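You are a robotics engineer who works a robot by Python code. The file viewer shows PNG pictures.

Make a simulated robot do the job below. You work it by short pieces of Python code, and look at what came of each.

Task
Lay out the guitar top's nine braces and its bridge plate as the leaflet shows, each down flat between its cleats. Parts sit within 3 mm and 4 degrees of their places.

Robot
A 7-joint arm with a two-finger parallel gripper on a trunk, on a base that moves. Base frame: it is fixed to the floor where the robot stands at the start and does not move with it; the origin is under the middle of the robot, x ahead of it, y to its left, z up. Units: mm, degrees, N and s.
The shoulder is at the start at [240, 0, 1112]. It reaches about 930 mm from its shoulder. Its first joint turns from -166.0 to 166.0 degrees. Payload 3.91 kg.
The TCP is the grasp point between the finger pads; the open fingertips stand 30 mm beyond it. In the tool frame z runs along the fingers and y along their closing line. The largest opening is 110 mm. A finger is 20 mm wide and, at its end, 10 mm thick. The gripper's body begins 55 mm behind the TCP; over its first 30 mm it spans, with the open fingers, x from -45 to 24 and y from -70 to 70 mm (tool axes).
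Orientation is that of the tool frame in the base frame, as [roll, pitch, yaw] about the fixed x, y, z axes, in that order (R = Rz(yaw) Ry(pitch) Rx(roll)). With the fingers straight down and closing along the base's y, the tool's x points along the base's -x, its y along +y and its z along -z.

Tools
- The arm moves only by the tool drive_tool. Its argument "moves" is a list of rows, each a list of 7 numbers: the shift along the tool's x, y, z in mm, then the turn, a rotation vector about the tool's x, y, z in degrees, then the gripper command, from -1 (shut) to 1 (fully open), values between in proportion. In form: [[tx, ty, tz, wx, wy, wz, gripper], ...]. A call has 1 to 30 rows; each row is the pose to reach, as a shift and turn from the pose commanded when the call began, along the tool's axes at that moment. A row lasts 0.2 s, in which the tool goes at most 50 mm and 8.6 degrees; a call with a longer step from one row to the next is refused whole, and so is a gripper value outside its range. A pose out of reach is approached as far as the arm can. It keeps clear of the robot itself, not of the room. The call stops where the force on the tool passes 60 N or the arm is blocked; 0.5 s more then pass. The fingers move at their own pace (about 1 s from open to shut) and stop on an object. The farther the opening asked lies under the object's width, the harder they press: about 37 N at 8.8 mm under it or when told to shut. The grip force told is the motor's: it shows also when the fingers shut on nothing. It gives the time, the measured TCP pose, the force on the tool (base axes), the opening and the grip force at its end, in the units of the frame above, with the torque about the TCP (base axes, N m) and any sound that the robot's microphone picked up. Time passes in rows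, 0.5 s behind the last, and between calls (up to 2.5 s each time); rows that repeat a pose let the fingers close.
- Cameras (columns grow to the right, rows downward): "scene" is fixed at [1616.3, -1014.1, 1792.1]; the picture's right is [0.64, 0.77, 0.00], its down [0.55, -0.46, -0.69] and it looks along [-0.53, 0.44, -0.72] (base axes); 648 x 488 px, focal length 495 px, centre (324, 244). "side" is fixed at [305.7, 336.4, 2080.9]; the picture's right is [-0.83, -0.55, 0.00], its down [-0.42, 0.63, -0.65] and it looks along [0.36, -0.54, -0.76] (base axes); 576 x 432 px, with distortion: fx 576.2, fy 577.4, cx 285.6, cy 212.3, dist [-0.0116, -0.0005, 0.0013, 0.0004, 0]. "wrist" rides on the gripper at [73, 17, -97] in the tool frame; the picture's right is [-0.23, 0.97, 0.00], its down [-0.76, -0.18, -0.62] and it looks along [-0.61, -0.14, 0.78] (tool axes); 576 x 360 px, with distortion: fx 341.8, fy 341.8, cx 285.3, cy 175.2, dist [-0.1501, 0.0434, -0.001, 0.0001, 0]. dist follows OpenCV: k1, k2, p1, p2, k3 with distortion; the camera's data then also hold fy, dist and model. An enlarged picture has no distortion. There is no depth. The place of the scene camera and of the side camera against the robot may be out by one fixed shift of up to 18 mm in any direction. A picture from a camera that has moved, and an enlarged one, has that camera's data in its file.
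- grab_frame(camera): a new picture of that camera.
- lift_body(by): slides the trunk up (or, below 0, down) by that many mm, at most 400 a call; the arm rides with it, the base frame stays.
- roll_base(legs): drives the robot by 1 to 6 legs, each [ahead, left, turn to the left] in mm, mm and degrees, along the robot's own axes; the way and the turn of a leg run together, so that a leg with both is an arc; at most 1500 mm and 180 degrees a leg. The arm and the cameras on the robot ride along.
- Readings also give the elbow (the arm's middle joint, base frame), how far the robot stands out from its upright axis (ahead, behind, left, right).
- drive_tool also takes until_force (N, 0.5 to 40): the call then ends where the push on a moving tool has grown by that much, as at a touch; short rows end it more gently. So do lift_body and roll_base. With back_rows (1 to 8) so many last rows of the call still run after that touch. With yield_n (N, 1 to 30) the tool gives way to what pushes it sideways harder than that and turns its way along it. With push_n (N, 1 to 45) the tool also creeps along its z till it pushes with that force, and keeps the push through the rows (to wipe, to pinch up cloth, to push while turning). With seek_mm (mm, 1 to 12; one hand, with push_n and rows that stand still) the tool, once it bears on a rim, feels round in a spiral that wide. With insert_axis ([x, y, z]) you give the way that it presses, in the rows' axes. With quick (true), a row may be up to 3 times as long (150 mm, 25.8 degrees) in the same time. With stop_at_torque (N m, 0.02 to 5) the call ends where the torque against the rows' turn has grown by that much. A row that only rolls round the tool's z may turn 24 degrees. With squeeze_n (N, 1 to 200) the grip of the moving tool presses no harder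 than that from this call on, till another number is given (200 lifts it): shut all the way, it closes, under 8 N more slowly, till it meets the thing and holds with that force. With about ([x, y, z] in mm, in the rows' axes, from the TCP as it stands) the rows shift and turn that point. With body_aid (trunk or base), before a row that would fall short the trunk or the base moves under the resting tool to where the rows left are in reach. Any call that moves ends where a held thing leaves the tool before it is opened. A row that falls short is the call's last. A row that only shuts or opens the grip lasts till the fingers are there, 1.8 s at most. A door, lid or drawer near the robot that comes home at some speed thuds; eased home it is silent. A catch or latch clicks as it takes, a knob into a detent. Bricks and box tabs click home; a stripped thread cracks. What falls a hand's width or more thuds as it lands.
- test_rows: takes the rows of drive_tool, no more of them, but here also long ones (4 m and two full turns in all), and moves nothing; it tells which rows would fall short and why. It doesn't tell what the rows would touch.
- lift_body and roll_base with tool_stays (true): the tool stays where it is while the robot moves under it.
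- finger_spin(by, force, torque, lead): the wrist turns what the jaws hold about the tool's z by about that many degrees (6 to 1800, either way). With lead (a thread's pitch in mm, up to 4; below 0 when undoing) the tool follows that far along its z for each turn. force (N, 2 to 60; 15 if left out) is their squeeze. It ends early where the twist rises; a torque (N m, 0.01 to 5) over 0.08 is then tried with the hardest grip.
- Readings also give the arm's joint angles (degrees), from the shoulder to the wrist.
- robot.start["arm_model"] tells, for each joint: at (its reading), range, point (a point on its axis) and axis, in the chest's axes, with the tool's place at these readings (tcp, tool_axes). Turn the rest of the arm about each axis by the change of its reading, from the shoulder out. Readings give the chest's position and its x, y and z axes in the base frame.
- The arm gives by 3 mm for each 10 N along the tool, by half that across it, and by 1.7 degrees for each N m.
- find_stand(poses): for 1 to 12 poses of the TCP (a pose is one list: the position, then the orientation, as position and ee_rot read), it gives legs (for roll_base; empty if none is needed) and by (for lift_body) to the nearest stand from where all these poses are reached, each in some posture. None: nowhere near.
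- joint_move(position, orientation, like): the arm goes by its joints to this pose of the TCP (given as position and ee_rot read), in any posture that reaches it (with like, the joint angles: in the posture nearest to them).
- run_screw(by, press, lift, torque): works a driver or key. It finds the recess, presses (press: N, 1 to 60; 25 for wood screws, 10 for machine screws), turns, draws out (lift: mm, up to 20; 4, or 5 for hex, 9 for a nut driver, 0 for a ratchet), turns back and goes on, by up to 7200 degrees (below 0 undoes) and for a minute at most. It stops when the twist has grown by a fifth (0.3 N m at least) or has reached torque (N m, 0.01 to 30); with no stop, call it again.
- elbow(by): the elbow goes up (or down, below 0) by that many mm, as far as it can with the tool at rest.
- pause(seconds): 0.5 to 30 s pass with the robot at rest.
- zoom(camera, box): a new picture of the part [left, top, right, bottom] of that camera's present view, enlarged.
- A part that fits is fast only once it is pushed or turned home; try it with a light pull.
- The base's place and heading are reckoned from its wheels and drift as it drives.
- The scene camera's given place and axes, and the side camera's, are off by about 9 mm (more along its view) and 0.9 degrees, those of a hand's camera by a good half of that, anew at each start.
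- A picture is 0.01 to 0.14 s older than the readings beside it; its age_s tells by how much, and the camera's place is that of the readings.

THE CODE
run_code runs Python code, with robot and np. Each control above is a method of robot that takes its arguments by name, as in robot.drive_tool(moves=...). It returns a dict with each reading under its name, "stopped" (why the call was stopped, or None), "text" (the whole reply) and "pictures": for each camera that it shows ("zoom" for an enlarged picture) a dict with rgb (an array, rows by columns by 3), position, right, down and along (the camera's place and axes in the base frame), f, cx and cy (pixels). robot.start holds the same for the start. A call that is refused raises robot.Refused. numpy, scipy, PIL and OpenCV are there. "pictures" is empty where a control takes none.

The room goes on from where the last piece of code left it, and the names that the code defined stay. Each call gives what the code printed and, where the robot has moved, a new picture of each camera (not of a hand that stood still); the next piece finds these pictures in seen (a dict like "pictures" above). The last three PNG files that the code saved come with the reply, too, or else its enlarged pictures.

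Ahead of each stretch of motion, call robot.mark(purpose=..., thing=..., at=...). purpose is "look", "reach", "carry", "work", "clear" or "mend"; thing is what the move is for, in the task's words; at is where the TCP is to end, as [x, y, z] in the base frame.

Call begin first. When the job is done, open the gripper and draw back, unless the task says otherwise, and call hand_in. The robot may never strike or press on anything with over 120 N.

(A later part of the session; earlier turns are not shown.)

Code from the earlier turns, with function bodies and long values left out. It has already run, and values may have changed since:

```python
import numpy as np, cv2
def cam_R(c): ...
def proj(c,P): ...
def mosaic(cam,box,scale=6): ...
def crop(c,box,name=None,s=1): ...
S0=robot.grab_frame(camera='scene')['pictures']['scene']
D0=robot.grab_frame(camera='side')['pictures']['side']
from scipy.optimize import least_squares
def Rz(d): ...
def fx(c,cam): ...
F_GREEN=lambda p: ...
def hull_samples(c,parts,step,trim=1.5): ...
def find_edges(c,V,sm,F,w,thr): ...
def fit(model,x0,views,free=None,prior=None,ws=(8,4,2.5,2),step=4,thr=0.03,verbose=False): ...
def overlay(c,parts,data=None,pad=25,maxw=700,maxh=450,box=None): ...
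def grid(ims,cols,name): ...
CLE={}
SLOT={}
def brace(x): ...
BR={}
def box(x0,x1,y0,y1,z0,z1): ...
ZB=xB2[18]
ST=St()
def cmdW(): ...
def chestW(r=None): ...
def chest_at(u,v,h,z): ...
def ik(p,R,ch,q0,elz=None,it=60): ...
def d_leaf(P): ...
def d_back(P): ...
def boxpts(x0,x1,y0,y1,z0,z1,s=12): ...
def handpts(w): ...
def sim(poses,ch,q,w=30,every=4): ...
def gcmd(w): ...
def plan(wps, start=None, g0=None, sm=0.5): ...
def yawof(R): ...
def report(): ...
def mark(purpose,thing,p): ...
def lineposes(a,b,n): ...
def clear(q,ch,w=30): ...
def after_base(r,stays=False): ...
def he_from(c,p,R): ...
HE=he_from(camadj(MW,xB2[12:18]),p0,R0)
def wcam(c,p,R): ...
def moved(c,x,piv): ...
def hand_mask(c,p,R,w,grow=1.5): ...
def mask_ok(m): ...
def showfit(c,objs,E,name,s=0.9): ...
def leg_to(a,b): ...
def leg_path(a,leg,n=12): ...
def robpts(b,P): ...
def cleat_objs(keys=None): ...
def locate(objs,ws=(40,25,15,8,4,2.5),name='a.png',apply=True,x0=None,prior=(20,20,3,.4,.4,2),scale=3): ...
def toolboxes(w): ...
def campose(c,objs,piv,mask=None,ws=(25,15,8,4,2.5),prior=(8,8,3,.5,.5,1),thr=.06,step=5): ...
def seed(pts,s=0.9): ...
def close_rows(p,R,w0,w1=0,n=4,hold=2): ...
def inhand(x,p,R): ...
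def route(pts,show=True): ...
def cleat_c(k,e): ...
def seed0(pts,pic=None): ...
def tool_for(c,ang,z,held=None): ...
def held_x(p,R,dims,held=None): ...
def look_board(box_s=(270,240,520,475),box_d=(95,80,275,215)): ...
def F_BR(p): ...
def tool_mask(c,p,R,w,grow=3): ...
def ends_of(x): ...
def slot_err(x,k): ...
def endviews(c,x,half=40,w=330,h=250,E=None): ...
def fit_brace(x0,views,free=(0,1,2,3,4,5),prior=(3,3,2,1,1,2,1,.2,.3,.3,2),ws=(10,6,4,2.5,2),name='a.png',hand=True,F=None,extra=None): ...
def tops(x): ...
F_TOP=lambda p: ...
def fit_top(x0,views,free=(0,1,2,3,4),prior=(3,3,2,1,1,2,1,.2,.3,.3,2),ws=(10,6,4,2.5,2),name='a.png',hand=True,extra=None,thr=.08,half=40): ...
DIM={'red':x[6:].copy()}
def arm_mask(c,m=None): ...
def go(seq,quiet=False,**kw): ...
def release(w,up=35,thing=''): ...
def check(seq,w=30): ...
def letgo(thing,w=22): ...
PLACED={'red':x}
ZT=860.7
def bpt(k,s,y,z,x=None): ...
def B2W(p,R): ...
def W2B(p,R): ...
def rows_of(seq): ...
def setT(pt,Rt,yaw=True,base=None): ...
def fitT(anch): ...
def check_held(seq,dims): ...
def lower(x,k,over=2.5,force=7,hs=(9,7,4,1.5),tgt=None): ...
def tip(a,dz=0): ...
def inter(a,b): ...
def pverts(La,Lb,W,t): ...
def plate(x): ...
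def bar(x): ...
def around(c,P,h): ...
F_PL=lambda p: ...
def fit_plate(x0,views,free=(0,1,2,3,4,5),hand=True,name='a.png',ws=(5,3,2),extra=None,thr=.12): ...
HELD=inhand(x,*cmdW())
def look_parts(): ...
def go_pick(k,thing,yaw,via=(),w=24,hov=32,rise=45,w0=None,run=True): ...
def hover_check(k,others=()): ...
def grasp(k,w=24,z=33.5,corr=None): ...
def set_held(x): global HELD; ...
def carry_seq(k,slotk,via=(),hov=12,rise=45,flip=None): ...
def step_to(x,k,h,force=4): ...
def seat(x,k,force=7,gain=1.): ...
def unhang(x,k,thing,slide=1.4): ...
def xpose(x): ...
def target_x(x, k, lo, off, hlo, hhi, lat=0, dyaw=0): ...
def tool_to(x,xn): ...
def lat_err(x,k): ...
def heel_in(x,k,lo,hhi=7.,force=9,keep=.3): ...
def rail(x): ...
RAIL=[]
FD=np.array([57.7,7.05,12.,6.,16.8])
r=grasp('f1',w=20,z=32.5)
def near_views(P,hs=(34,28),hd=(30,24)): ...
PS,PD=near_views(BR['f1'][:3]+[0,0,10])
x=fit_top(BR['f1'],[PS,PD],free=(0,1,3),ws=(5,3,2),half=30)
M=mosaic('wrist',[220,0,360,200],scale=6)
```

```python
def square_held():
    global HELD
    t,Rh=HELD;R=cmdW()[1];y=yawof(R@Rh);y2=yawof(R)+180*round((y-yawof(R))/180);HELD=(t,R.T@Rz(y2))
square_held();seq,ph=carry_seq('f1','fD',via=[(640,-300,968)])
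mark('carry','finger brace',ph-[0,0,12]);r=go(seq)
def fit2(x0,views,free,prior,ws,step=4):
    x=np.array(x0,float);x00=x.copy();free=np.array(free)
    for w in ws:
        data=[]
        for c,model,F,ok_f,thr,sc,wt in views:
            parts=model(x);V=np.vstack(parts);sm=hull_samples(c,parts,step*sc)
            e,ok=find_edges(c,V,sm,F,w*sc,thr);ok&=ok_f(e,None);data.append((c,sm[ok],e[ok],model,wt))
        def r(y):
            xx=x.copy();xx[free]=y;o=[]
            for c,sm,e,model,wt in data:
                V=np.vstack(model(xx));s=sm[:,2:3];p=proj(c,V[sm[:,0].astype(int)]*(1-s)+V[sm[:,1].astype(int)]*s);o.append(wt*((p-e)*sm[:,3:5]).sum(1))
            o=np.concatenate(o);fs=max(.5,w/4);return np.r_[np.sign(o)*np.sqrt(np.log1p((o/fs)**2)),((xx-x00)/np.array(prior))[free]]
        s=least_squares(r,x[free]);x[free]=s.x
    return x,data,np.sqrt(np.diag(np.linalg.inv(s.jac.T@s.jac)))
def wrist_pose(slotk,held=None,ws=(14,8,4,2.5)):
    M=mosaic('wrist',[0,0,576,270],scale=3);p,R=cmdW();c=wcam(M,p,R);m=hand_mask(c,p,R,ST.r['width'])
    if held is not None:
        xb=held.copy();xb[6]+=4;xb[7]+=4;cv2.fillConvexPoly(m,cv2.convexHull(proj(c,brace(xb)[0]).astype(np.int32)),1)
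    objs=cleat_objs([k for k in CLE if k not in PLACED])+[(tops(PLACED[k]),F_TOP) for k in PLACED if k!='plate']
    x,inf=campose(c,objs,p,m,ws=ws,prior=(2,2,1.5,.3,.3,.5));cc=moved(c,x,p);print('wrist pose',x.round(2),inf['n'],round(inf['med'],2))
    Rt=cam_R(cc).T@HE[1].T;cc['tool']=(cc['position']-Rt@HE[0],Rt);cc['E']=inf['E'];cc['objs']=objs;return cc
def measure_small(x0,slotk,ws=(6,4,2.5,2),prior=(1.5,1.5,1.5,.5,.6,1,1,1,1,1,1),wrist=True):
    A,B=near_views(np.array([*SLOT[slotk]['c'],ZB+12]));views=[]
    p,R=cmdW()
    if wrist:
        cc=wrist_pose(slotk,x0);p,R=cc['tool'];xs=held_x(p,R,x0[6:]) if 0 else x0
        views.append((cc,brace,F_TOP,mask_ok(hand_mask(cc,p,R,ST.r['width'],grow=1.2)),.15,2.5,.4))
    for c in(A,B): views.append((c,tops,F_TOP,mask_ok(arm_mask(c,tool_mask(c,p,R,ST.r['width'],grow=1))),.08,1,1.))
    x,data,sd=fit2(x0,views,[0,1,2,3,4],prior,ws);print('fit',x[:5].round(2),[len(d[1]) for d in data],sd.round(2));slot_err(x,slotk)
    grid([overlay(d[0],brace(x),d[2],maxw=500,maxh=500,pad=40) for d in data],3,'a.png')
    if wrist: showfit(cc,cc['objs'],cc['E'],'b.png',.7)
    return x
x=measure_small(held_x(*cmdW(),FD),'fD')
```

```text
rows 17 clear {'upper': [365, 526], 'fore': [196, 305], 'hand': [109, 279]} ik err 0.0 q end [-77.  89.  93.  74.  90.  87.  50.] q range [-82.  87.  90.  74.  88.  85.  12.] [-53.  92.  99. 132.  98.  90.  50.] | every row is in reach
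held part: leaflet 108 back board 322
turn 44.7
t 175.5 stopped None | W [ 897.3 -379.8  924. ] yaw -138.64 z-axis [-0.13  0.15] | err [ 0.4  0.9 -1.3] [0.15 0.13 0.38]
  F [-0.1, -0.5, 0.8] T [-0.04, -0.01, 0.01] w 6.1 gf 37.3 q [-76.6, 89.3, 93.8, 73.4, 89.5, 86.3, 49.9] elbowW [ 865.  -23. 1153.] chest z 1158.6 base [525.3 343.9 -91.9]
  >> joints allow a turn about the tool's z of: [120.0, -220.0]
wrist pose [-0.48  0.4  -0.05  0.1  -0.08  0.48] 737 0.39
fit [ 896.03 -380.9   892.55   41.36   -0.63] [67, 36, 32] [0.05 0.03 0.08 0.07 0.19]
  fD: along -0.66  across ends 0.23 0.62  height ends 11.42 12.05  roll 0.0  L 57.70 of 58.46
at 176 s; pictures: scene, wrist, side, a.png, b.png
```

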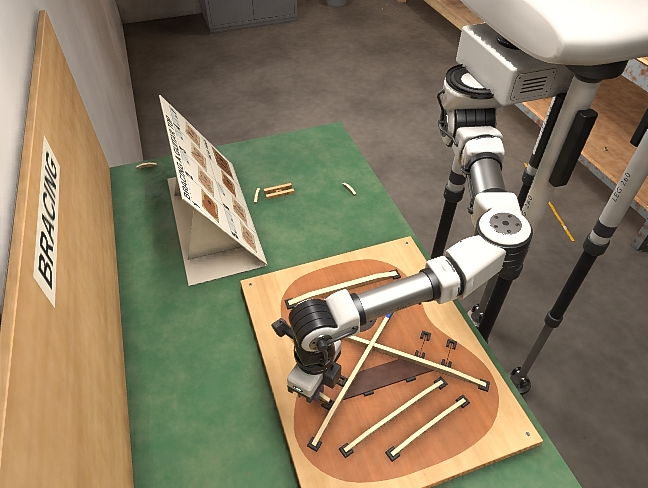

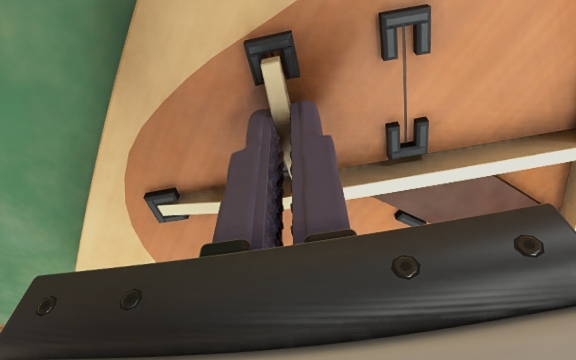

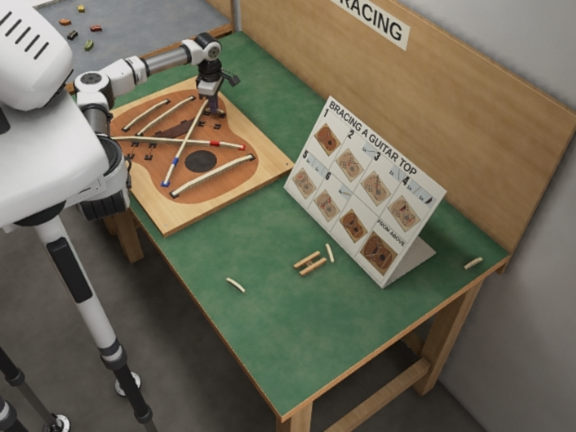

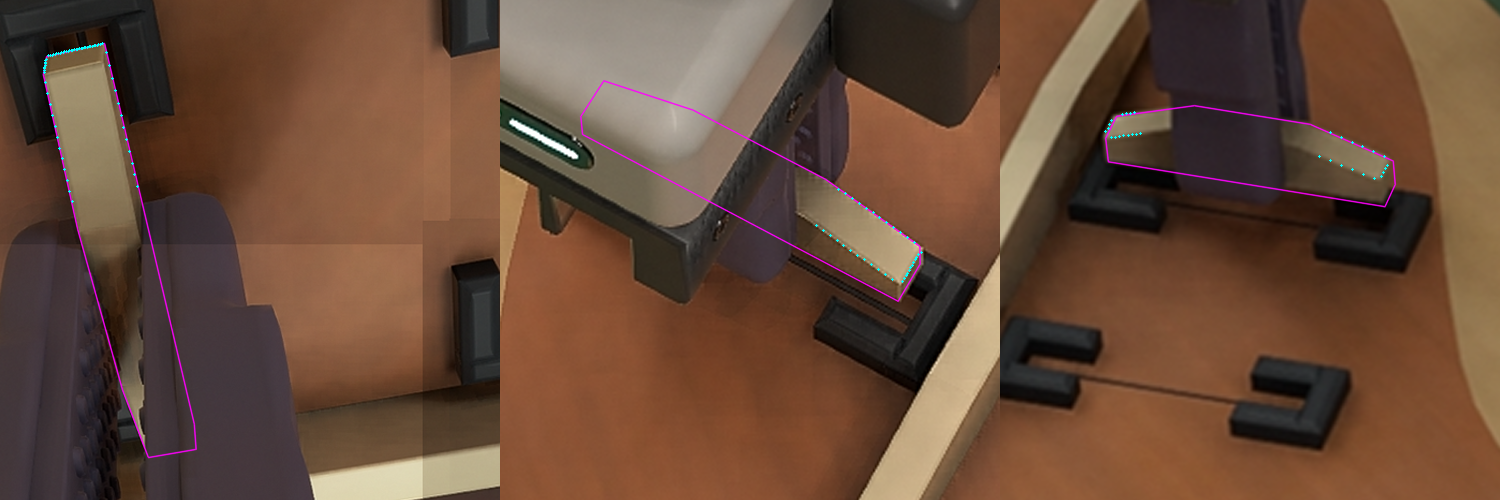

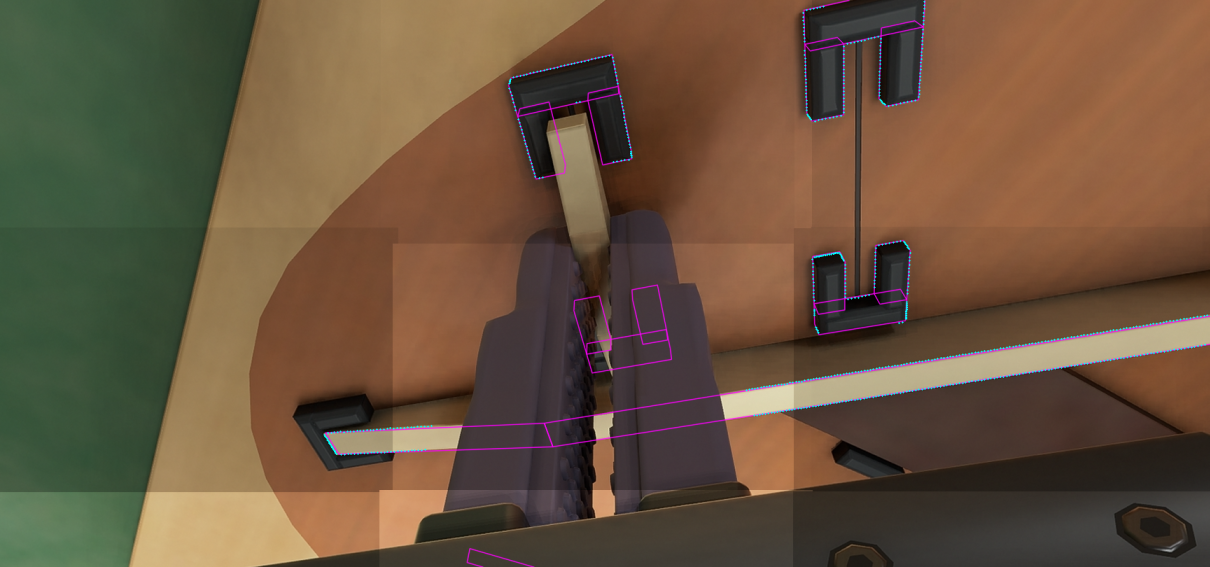

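```python
def heel_small(x,k,lo,force=9,keep=.45):
    la,dy=lat_err(x,k);kw=dict(lat=la*keep if abs(la)<.9 else np.sign(la)*.4,dyaw=dy*keep)
    T=[(.7,8,10.5),(.7,5,8.3),(.7,2,5.8),(-.6,1.5,5.4),(-.6,.3,2.5),(-.5,0,0),(-.4,-1.2,-1.2),(-.4,-2.4,-2.4)]
    go([tool_to(x,target_x(x,k,lo,*t,**kw)) for t in T],until_force=force);return target_x(x,k,lo,-.3,0,0)
xn=heel_small(x,'fD',-1)
x=measure_small(xn,'fD',ws=(8,5,3,2),wrist=False)
M=mosaic('wrist',[220,0,360,200],scale=6);crop(M,[0,0,840,1200],'b.png',.6)
```

```text
t 177.5 stopped None | W [ 897.8 -380.5  911.8] yaw -139.34 z-axis [-0.39 -0.47] | err [ 0.2 -0.2  0.6] [-0.05 -0.09 -0.11]
  F [0.3, 0.3, 1.5] T [0.01, -0.05, 0.0] w 6.1 gf 36.4 q [-76.9, 88.3, 94.3, 73.4, 90.1, 85.0, 50.6] elbowW [ 865.  -22. 1145.] chest z 1158.7 base [525.3 343.9 -91.9]
  >> joints allow a turn about the tool's z of: [120.0, -220.0]
fit [ 897.47 -380.61  880.66   40.96    0.22] [36, 33] [0.09 0.06 0.1  0.23 0.24]
  fD: along 0.62  across ends -0.29 -0.31  height ends -0.05 -0.27  roll 0.0  L 57.70 of 58.46
at 178 s; pictures: scene, wrist, side, a.png, b.png
```

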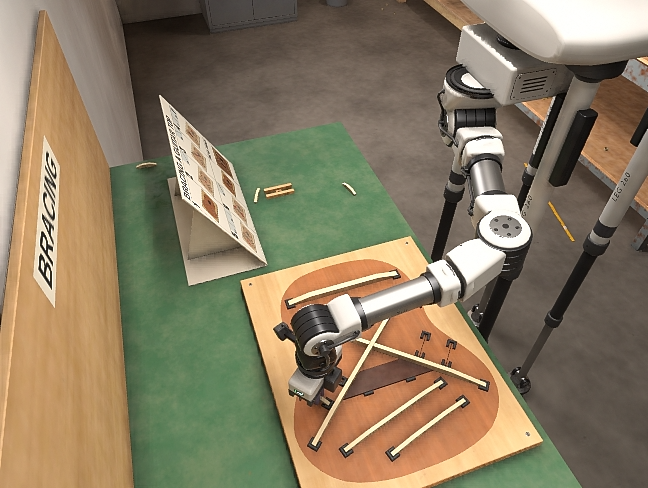

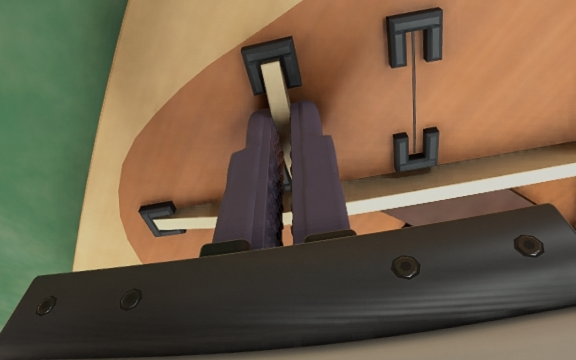

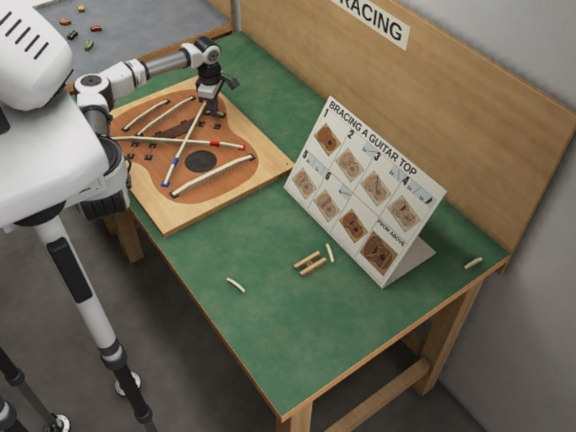

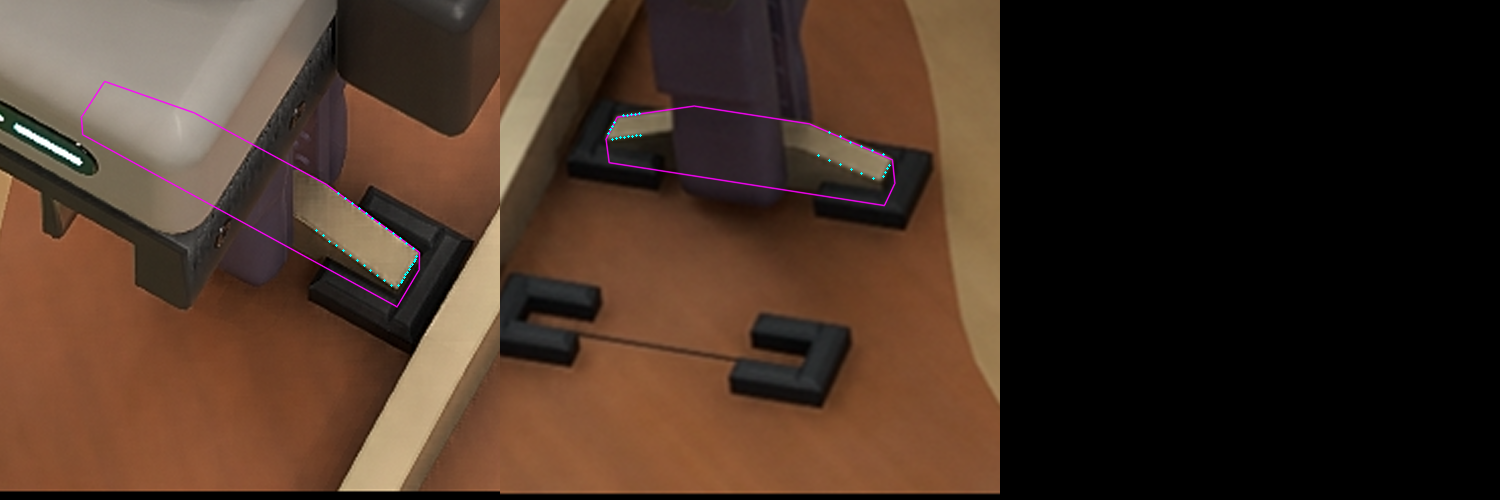

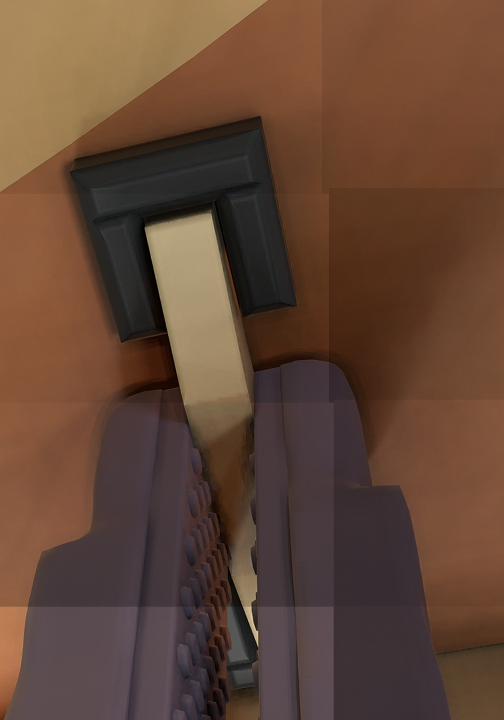

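```python
PLACED['fD']=x
r=letgo('finger brace',18);print(r['width'],r['stopped'])
seq=go_pick('f3','finger brace',BR['f3'][3]-180,via=[(560,-295,965)],w=17,hov=26,run=False)
b=BR['f3'];qq,e=ik(np.array([b[0],b[1]-1.5,ZT+32.5]),seq[-1][1],chestW(),[-22,90,95,105,92,86,30]);print(clear(qq,chestW(),17))
```

```text
17.9 None
rows 20 clear {'upper': [220, 429], 'fore': [117, 307], 'hand': [24, 280]} ik err 0.0 q end [-23.  90.  95. 100.  91.  86.  34.] q range [-81.  89.  90.  75.  87.  85.  27.] [-23.  93.  95. 123.  91.  88.  50.] | every row is in reach
{'upper': (213, 429), 'fore': (102, 340), 'hand': (12, 324), 'elbow': array([ 612., -245., 1140.])}
at 178 s; pictures: scene, wrist, side
```

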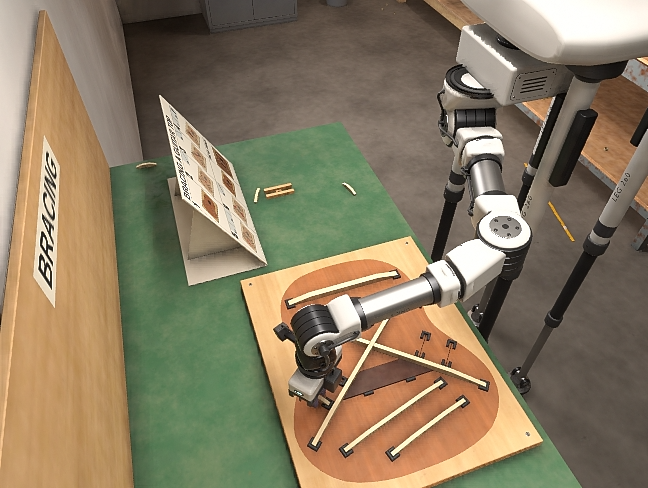

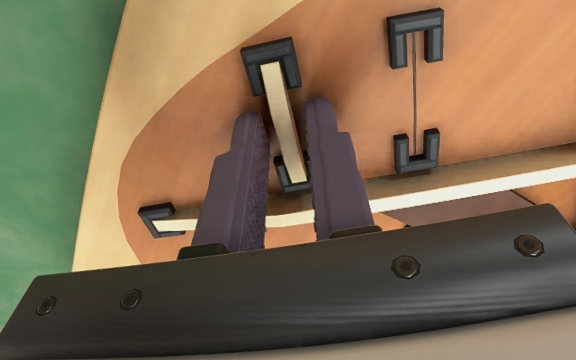

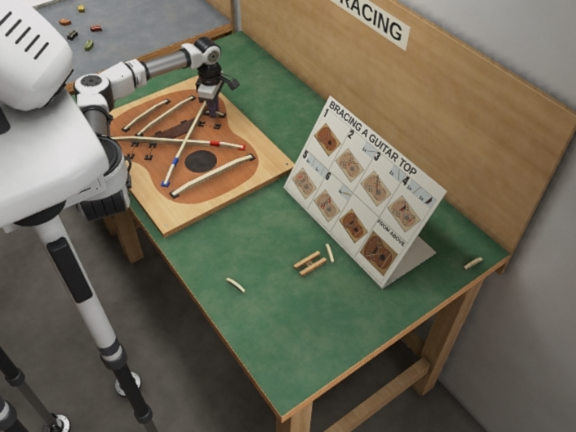

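```python
mark('reach','finger brace',[b[0],b[1],ZT+32.5]);r=go(seq)
cc=locate([(brace(BR['f3']),F_GREEN),(rail(RAIL[0]),F_GREEN),(rail(RAIL[1]),F_GREEN)],ws=(18,10,5,2.5),apply=False,prior=(2,2,.6,.1,.1,.4),name='a.png')
p,R=ST.last['p'],ST.last['R'];print('tool seen',p.round(2),yawof(R).round(2),'cmd',cmdW()[0].round(2),yawof(cmdW()[1]).round(2))
```

```text
t 182.8 stopped None | W [ 267.9 -344.6  918.7] yaw 156.76 z-axis [ 0.09 -0.04] | err [ 0.8 -0.3 -1.5] [-0.04 -0.09  0.41]
  F [0.3, 0.3, 0.5] T [0.01, 0.0, 0.01] w 17.9 gf 0.1 q [-22.4, 87.8, 94.4, 99.2, 92.8, 86.1, 34.3] elbowW [ 615. -244. 1149.] chest z 1167.6 base [525.3 343.9 -91.9]
  >> joints allow a turn about the tool's z of: [130.0, -210.0]
seen-read: dp [-0.42  0.21  1.79] dr [ 0.11 -0.58  0.28] n 493 med 0.41
tool seen [ 267.53 -344.44  920.49] 157.03 cmd [ 267.13 -344.33  920.2 ] 156.35
at 183 s; pictures: scene, wrist, side, a.png
```

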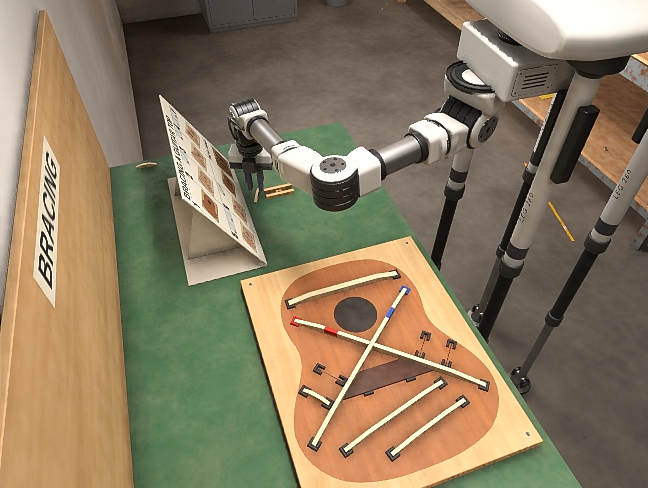

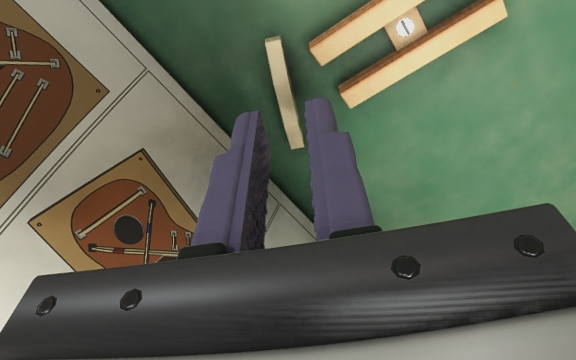

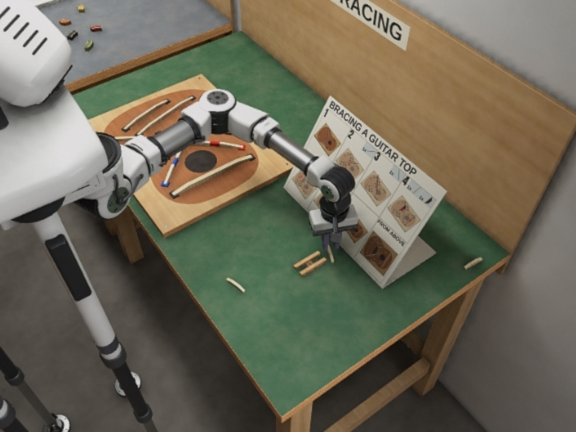

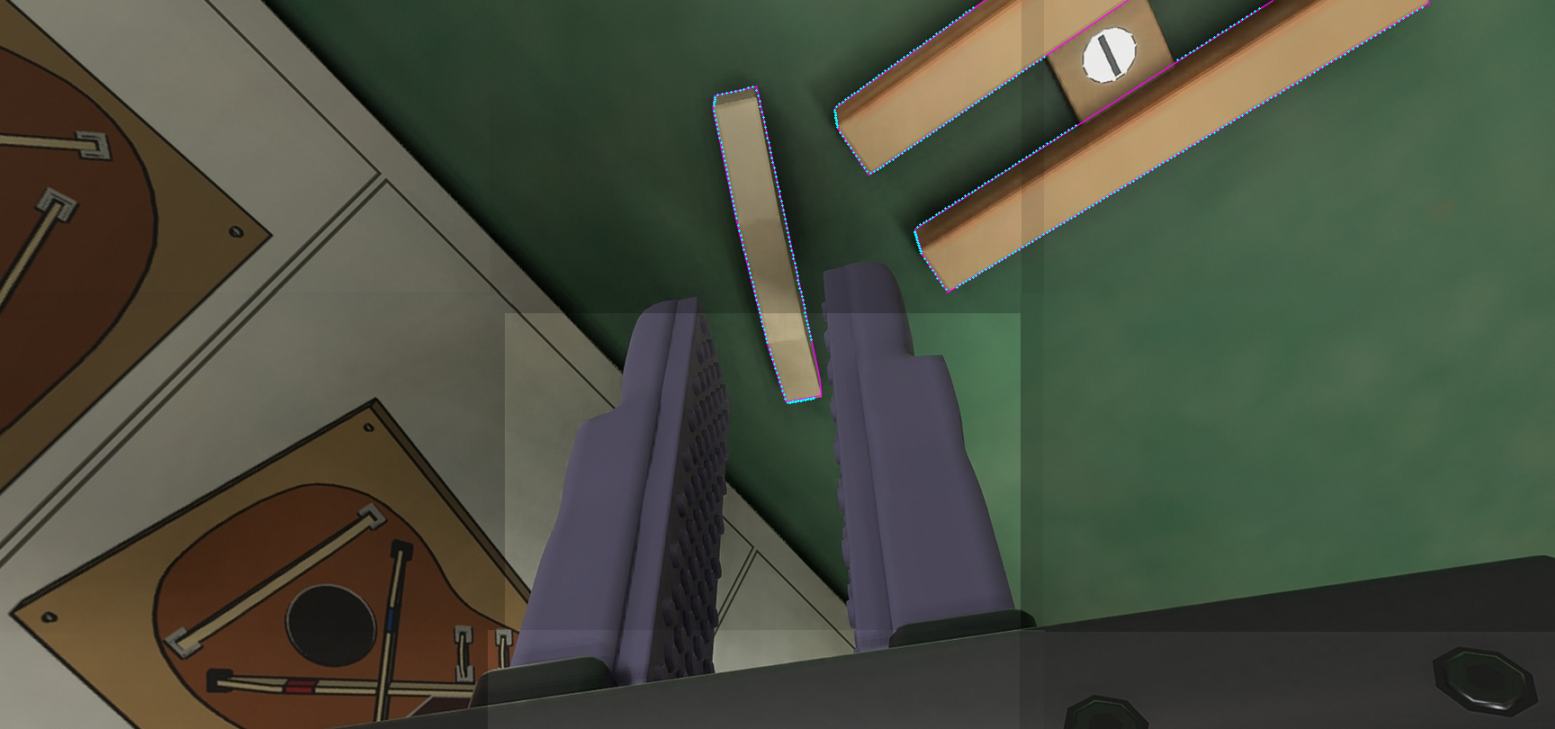

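```python
import inspect
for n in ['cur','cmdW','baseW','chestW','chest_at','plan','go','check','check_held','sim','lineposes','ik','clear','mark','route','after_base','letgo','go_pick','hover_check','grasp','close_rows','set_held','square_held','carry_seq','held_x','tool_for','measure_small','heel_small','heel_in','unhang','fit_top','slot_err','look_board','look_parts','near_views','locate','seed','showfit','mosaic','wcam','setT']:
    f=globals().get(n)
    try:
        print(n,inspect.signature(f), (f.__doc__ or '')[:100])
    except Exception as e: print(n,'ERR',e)
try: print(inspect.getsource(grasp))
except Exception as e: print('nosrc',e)
print(cmdW()); print(BR); print(SLOT); print(FD); print(PLACED)
```

```text
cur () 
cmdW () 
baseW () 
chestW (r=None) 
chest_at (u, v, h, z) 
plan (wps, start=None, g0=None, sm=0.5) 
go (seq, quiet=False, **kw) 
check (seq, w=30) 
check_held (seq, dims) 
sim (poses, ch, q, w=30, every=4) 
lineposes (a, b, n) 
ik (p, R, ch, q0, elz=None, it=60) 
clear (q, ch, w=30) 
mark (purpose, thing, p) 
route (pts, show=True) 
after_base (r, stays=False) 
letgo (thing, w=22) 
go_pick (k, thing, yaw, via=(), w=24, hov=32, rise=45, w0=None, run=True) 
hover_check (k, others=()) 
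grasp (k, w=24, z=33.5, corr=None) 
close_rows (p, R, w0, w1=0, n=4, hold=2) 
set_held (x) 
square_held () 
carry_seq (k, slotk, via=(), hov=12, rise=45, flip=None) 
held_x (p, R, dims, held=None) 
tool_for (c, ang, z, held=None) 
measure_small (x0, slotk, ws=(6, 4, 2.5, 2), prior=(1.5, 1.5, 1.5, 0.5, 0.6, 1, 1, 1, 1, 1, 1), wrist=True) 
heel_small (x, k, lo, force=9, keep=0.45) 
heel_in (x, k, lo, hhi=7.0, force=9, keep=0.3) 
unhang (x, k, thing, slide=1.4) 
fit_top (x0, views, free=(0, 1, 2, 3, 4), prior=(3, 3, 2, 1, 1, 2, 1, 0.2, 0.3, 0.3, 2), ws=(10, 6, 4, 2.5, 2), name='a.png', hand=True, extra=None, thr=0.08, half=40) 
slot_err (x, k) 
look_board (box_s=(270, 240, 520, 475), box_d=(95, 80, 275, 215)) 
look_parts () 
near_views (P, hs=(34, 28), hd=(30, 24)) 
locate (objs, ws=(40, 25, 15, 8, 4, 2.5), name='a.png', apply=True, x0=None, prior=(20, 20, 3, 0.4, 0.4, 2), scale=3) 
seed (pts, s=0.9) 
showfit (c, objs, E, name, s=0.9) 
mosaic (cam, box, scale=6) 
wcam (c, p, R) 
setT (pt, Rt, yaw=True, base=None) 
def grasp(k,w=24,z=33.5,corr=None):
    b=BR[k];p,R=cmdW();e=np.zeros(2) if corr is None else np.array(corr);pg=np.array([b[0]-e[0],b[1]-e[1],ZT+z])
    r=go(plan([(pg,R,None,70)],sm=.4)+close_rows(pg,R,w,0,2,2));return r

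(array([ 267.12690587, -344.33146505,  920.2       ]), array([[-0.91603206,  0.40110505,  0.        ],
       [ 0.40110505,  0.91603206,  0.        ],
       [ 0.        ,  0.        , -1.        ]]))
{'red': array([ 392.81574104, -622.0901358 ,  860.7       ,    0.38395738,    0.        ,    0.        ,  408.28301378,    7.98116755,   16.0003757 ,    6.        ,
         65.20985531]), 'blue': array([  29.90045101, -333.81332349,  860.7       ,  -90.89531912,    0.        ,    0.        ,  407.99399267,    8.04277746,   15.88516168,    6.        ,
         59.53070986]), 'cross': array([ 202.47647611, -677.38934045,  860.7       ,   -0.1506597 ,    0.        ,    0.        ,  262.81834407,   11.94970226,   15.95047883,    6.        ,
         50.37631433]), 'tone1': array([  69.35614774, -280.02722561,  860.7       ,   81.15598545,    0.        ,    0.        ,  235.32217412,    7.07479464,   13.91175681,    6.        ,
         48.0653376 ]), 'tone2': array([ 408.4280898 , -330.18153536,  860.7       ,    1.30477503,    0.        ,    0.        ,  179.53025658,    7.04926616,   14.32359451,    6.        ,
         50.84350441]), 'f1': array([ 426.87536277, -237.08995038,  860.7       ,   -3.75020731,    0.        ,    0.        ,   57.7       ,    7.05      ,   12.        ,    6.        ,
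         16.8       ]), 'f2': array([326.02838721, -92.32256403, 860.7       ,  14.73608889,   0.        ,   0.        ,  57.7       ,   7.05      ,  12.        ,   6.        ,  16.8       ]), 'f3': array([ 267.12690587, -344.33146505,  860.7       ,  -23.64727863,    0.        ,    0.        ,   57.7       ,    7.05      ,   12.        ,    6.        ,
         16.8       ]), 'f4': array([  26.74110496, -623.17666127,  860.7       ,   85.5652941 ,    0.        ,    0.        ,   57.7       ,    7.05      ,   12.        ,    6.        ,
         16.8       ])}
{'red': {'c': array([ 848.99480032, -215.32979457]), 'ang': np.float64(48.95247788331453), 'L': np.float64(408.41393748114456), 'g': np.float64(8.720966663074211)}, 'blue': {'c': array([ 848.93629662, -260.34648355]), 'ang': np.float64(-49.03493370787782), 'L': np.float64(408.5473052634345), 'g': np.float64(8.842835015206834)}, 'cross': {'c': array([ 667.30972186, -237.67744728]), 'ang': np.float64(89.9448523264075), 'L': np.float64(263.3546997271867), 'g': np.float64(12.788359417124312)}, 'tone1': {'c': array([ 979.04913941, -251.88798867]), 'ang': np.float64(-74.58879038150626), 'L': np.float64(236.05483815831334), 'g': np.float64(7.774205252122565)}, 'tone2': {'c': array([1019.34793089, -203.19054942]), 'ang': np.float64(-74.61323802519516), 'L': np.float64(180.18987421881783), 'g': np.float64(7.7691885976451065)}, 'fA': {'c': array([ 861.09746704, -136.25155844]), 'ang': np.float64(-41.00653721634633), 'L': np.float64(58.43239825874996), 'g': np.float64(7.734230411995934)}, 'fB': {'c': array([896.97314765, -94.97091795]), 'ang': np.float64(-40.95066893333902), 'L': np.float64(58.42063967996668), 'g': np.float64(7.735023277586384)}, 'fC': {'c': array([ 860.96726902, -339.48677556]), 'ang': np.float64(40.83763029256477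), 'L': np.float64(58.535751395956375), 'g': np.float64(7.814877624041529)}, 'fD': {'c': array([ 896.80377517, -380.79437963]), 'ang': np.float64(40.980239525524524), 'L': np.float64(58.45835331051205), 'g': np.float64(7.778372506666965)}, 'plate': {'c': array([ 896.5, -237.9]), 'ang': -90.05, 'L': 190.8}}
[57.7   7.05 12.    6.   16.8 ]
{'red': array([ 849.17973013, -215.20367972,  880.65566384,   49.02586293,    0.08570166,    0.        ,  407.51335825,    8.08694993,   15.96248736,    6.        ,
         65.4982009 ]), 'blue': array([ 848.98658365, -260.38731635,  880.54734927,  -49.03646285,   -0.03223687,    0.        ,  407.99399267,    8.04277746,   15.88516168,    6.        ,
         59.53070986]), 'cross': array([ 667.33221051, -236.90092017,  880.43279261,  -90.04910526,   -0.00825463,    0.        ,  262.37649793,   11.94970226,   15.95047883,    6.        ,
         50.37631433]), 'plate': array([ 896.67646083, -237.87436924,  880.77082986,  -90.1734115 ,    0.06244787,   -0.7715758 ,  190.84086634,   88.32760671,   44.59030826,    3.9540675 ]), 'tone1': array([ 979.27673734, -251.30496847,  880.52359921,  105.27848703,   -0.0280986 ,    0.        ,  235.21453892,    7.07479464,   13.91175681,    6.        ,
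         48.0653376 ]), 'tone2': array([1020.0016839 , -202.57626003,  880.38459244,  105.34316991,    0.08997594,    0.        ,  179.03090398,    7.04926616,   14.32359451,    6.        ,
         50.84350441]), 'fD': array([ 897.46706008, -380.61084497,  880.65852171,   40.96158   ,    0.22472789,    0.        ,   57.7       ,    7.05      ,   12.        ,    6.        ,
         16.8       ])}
at 183 s; pictures: none, as the robot has not moved
```

```python
r=grasp('f3',w=17,z=32.5,corr=(-0.5,1.6))
PS,PD=near_views(np.array([BR['f3'][0],BR['f3'][1],ZT+10]))
x=fit_top(BR['f3'],[PS,PD],free=(0,1,3),ws=(5,3,2),half=30)
```

```text
t 185.3 stopped None | W [ 268.  -345.   893.6] yaw 156.76 z-axis [ 0.09 -0.04] | err [0.4 1.  0.4] [-0.04 -0.09  0.41]
  F [-0.3, 0.0, -0.7] T [0.03, 0.01, 0.01] w 5.8 gf 36.8 q [-22.1, 86.0, 96.6, 98.2, 94.9, 84.1, 34.6] elbowW [ 615. -244. 1138.] chest z 1167.6 base [525.3 343.9 -91.9]
  >> mean force: [0.08, 0.23, 0.0]
  >> joints allow a turn about the tool's z of: [130.0, -210.0]
fit [ 266.55 -345.35  860.7   -23.39    0.      0.     57.7     7.05   12.      6.     16.8 ] 0.17 [12, 10] [0.09 0.1  0.21]
at 185 s; pictures: scene, wrist, side, a.png
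```

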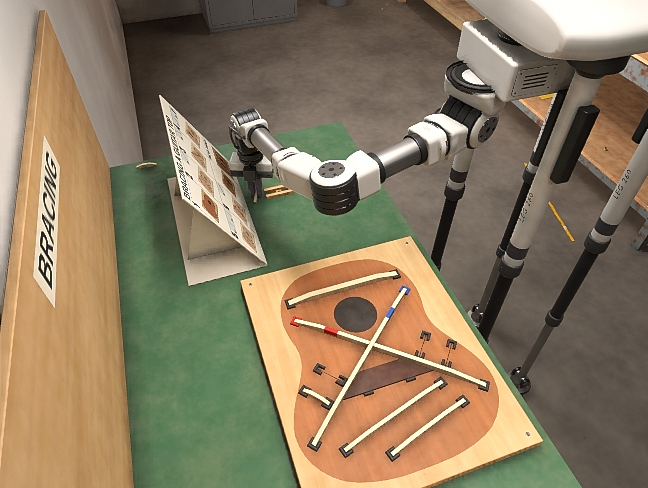

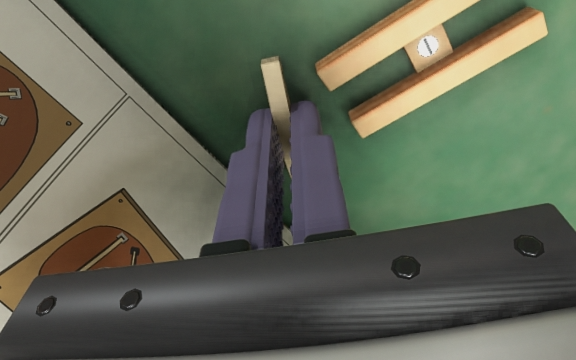

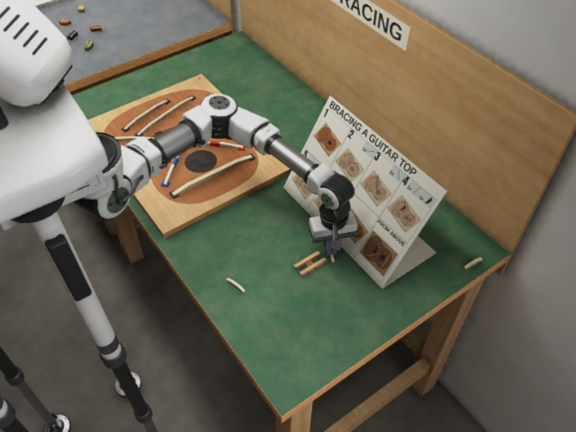

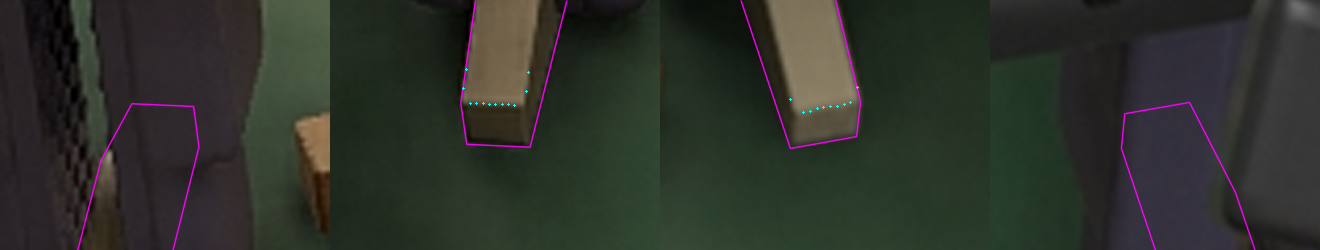

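```python
DIM['f3']=FD; set_held(x); square_held()
seq,ph=carry_seq('f3','fC',via=[(560,-295,968)])
print(ph,yawof(seq[-1][1]))
for s in seq: print(s[0].round(0),round(yawof(s[1]),1))
```

```text
in hand [ 1.22  0.11 32.5 ] 0.26
rows 19 clear {'upper': [215, 431], 'fore': [104, 340], 'hand': [16, 321]} ik err 0.1 q end [-84.  89.  94.  89.  91.  86.  42.] q range [-85.  86.  90.  89.  88.  84.  25.] [-23.  92.  96. 123.  95.  89.  42.] | every row is in reach
held part: leaflet 13 back board 363
turn 64.5
[ 861.89057804 -338.68873776  925.31834595] -139.1623697074353
[ 268. -346.  899.] 156.4
[ 268. -346.  914.] 156.4
[ 283. -343.  931.] 158.0
[ 315. -338.  943.] 161.5
[ 359. -330.  948.] 166.3
[ 405. -322.  952.] 171.3
[ 451. -314.  957.] 176.3
[ 497. -306.  962.] -178.7
[ 543. -300.  966.] -173.7
[ 589. -300.  968.] -168.5
[ 635. -306.  969.] -163.2
[ 681. -312.  969.] -157.9
[ 727. -319.  969.] -152.6
[ 773. -326.  970.] -147.3
[ 815. -332.  968.] -142.6
[ 843. -336.  958.] -139.9
[ 855. -338.  942.] -139.2
[ 860. -338.  930.] -139.2
[ 862. -339.  925.] -139.2
at 185 s; pictures: scene, wrist, side
```

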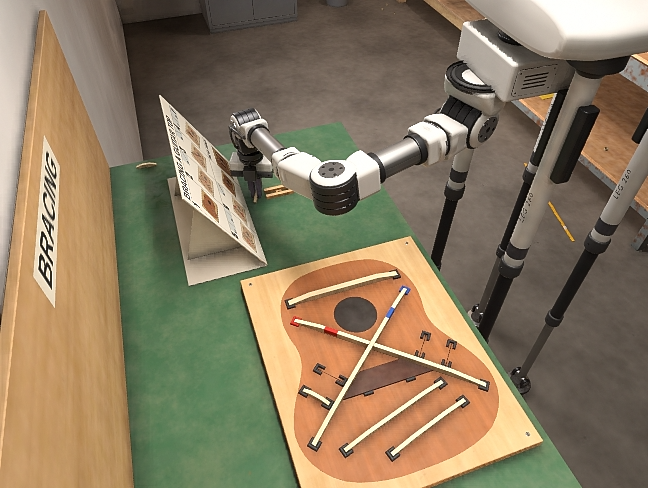

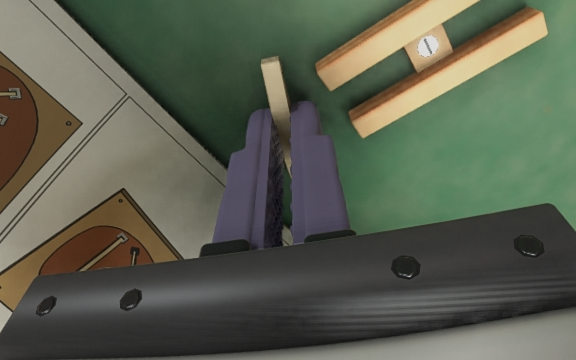

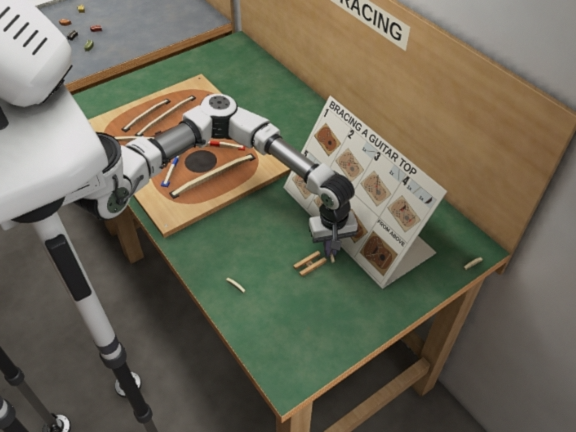

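```python
mark('carry','finger brace',ph-[0,0,12]);go(seq)
x=measure_small(held_x(*cmdW(),FD),'fC')
```

```text
t 189.5 stopped None | W [ 862.1 -338.5  925. ] yaw -139.04 z-axis [ 0.07 -0.08] | err [ 0.2  0.2 -0.3] [-0.08 -0.07  0.12]
  F [0.0, -0.8, -0.4] T [-0.01, -0.01, 0.0] w 5.8 gf 37.2 q [-84.1, 88.7, 94.2, 88.5, 91.1, 85.7, 42.4] elbowW [ 877.   21. 1158.] chest z 1168.1 base [525.3 343.9 -91.9]
  >> joints allow a turn about the tool's z of: [130.0, -210.0]
wrist pose [ 0.94  0.92  1.4  -0.39  0.47  0.57] 907 0.44
fit [ 862.35 -338.54  893.02   41.35   -0.21] [67, 35, 34] [0.04 0.03 0.07 0.07 0.17]
  fC: along 1.66  across ends -0.44 0.07  height ends 12.09 12.31  roll 0.0  L 57.70 of 58.54
at 190 s; pictures: scene, wrist, side, a.png, b.png
```

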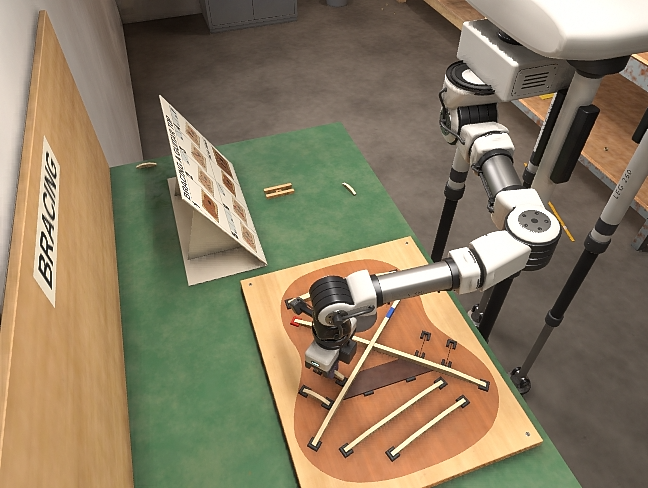

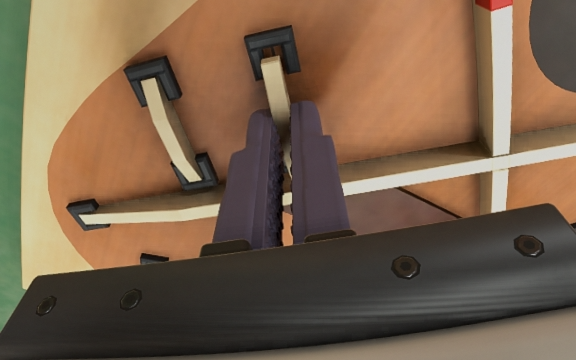

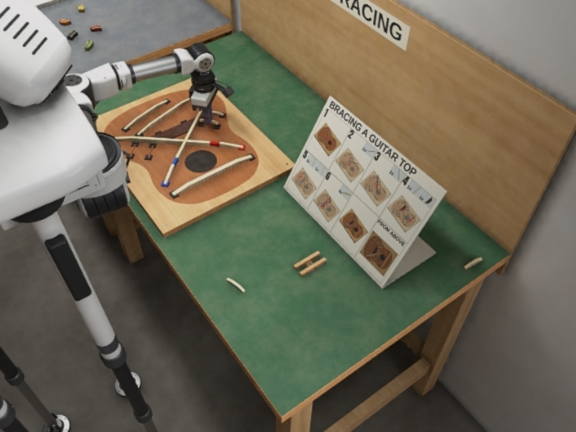

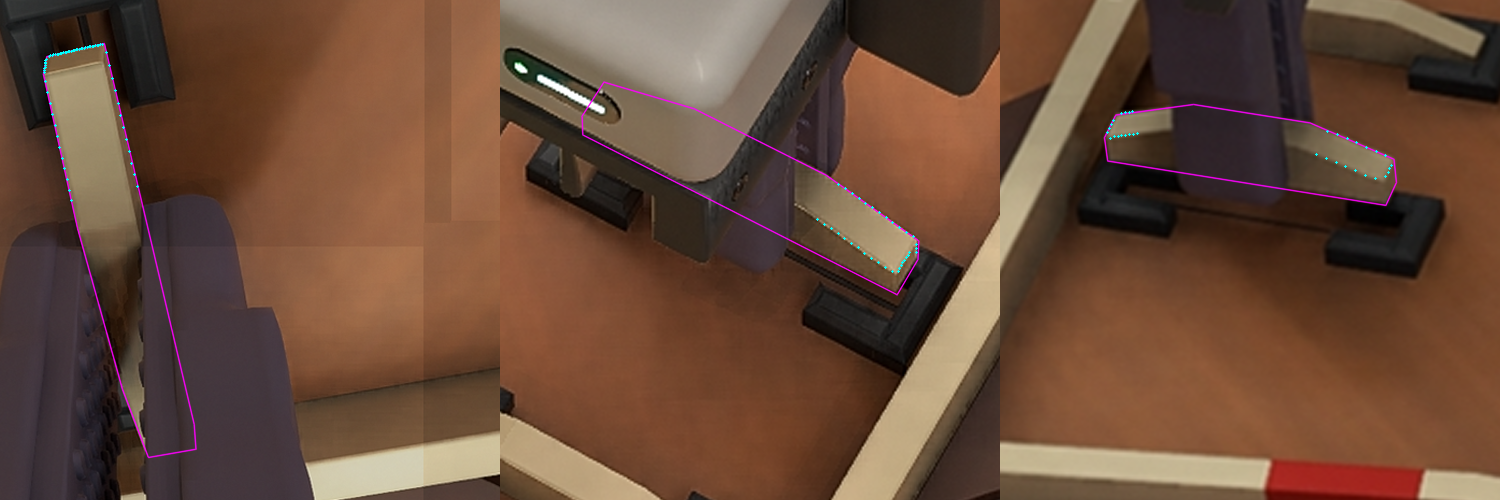

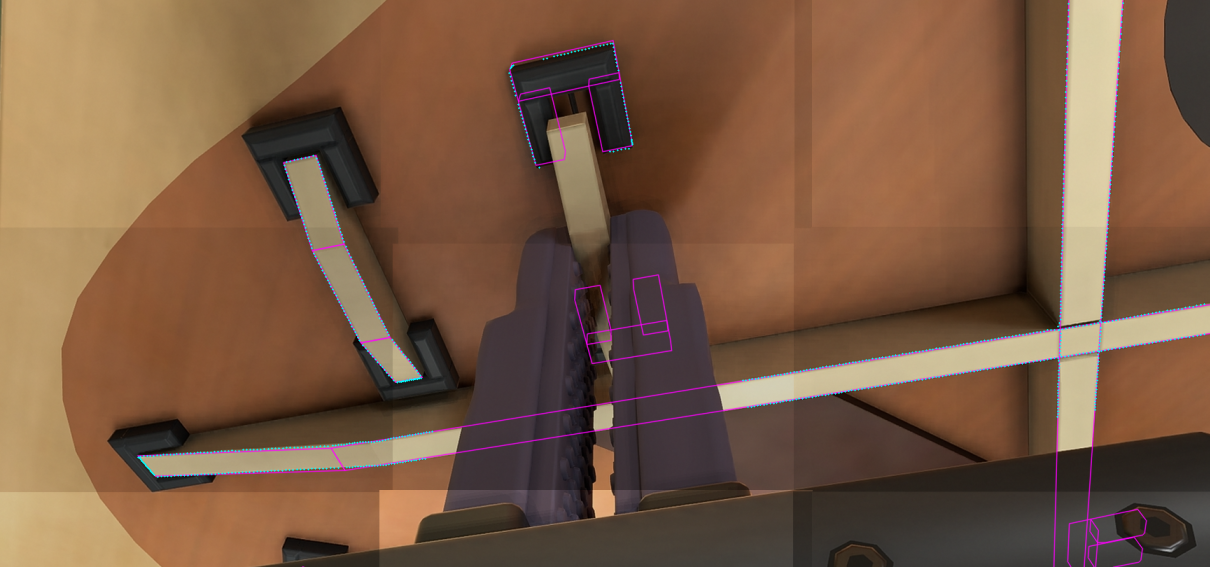

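```python
xn=heel_small(x,'fC',-1)
x=measure_small(xn,'fC',ws=(8,5,3,2),wrist=False)
```

```text
t 191.4 stopped None | W [ 861.6 -338.3  912.1] yaw -139.24 z-axis [-0.21  0.09] | err [1.1 1.5 1.4] [0.23 0.04 0.2 ]
  F [2.9, -0.9, 3.6] T [-0.03, -0.09, -0.02] w 5.8 gf 36.8 q [-83.8, 87.9, 95.2, 88.1, 91.8, 84.8, 42.7] elbowW [ 876.   20. 1152.] chest z 1168.4 base [525.2 343.9 -91.9]
  >> joints allow a turn about the tool's z of: [130.0, -210.0]
fit [ 861.   -339.29  880.41   40.78   -0.28] [35, 34] [0.1  0.06 0.11 0.24 0.26]
  fC: along 0.16  across ends 0.16 0.10  height ends -0.55 -0.26  roll 0.0  L 57.70 of 58.54
at 191 s; pictures: scene, wrist, side, a.png
```

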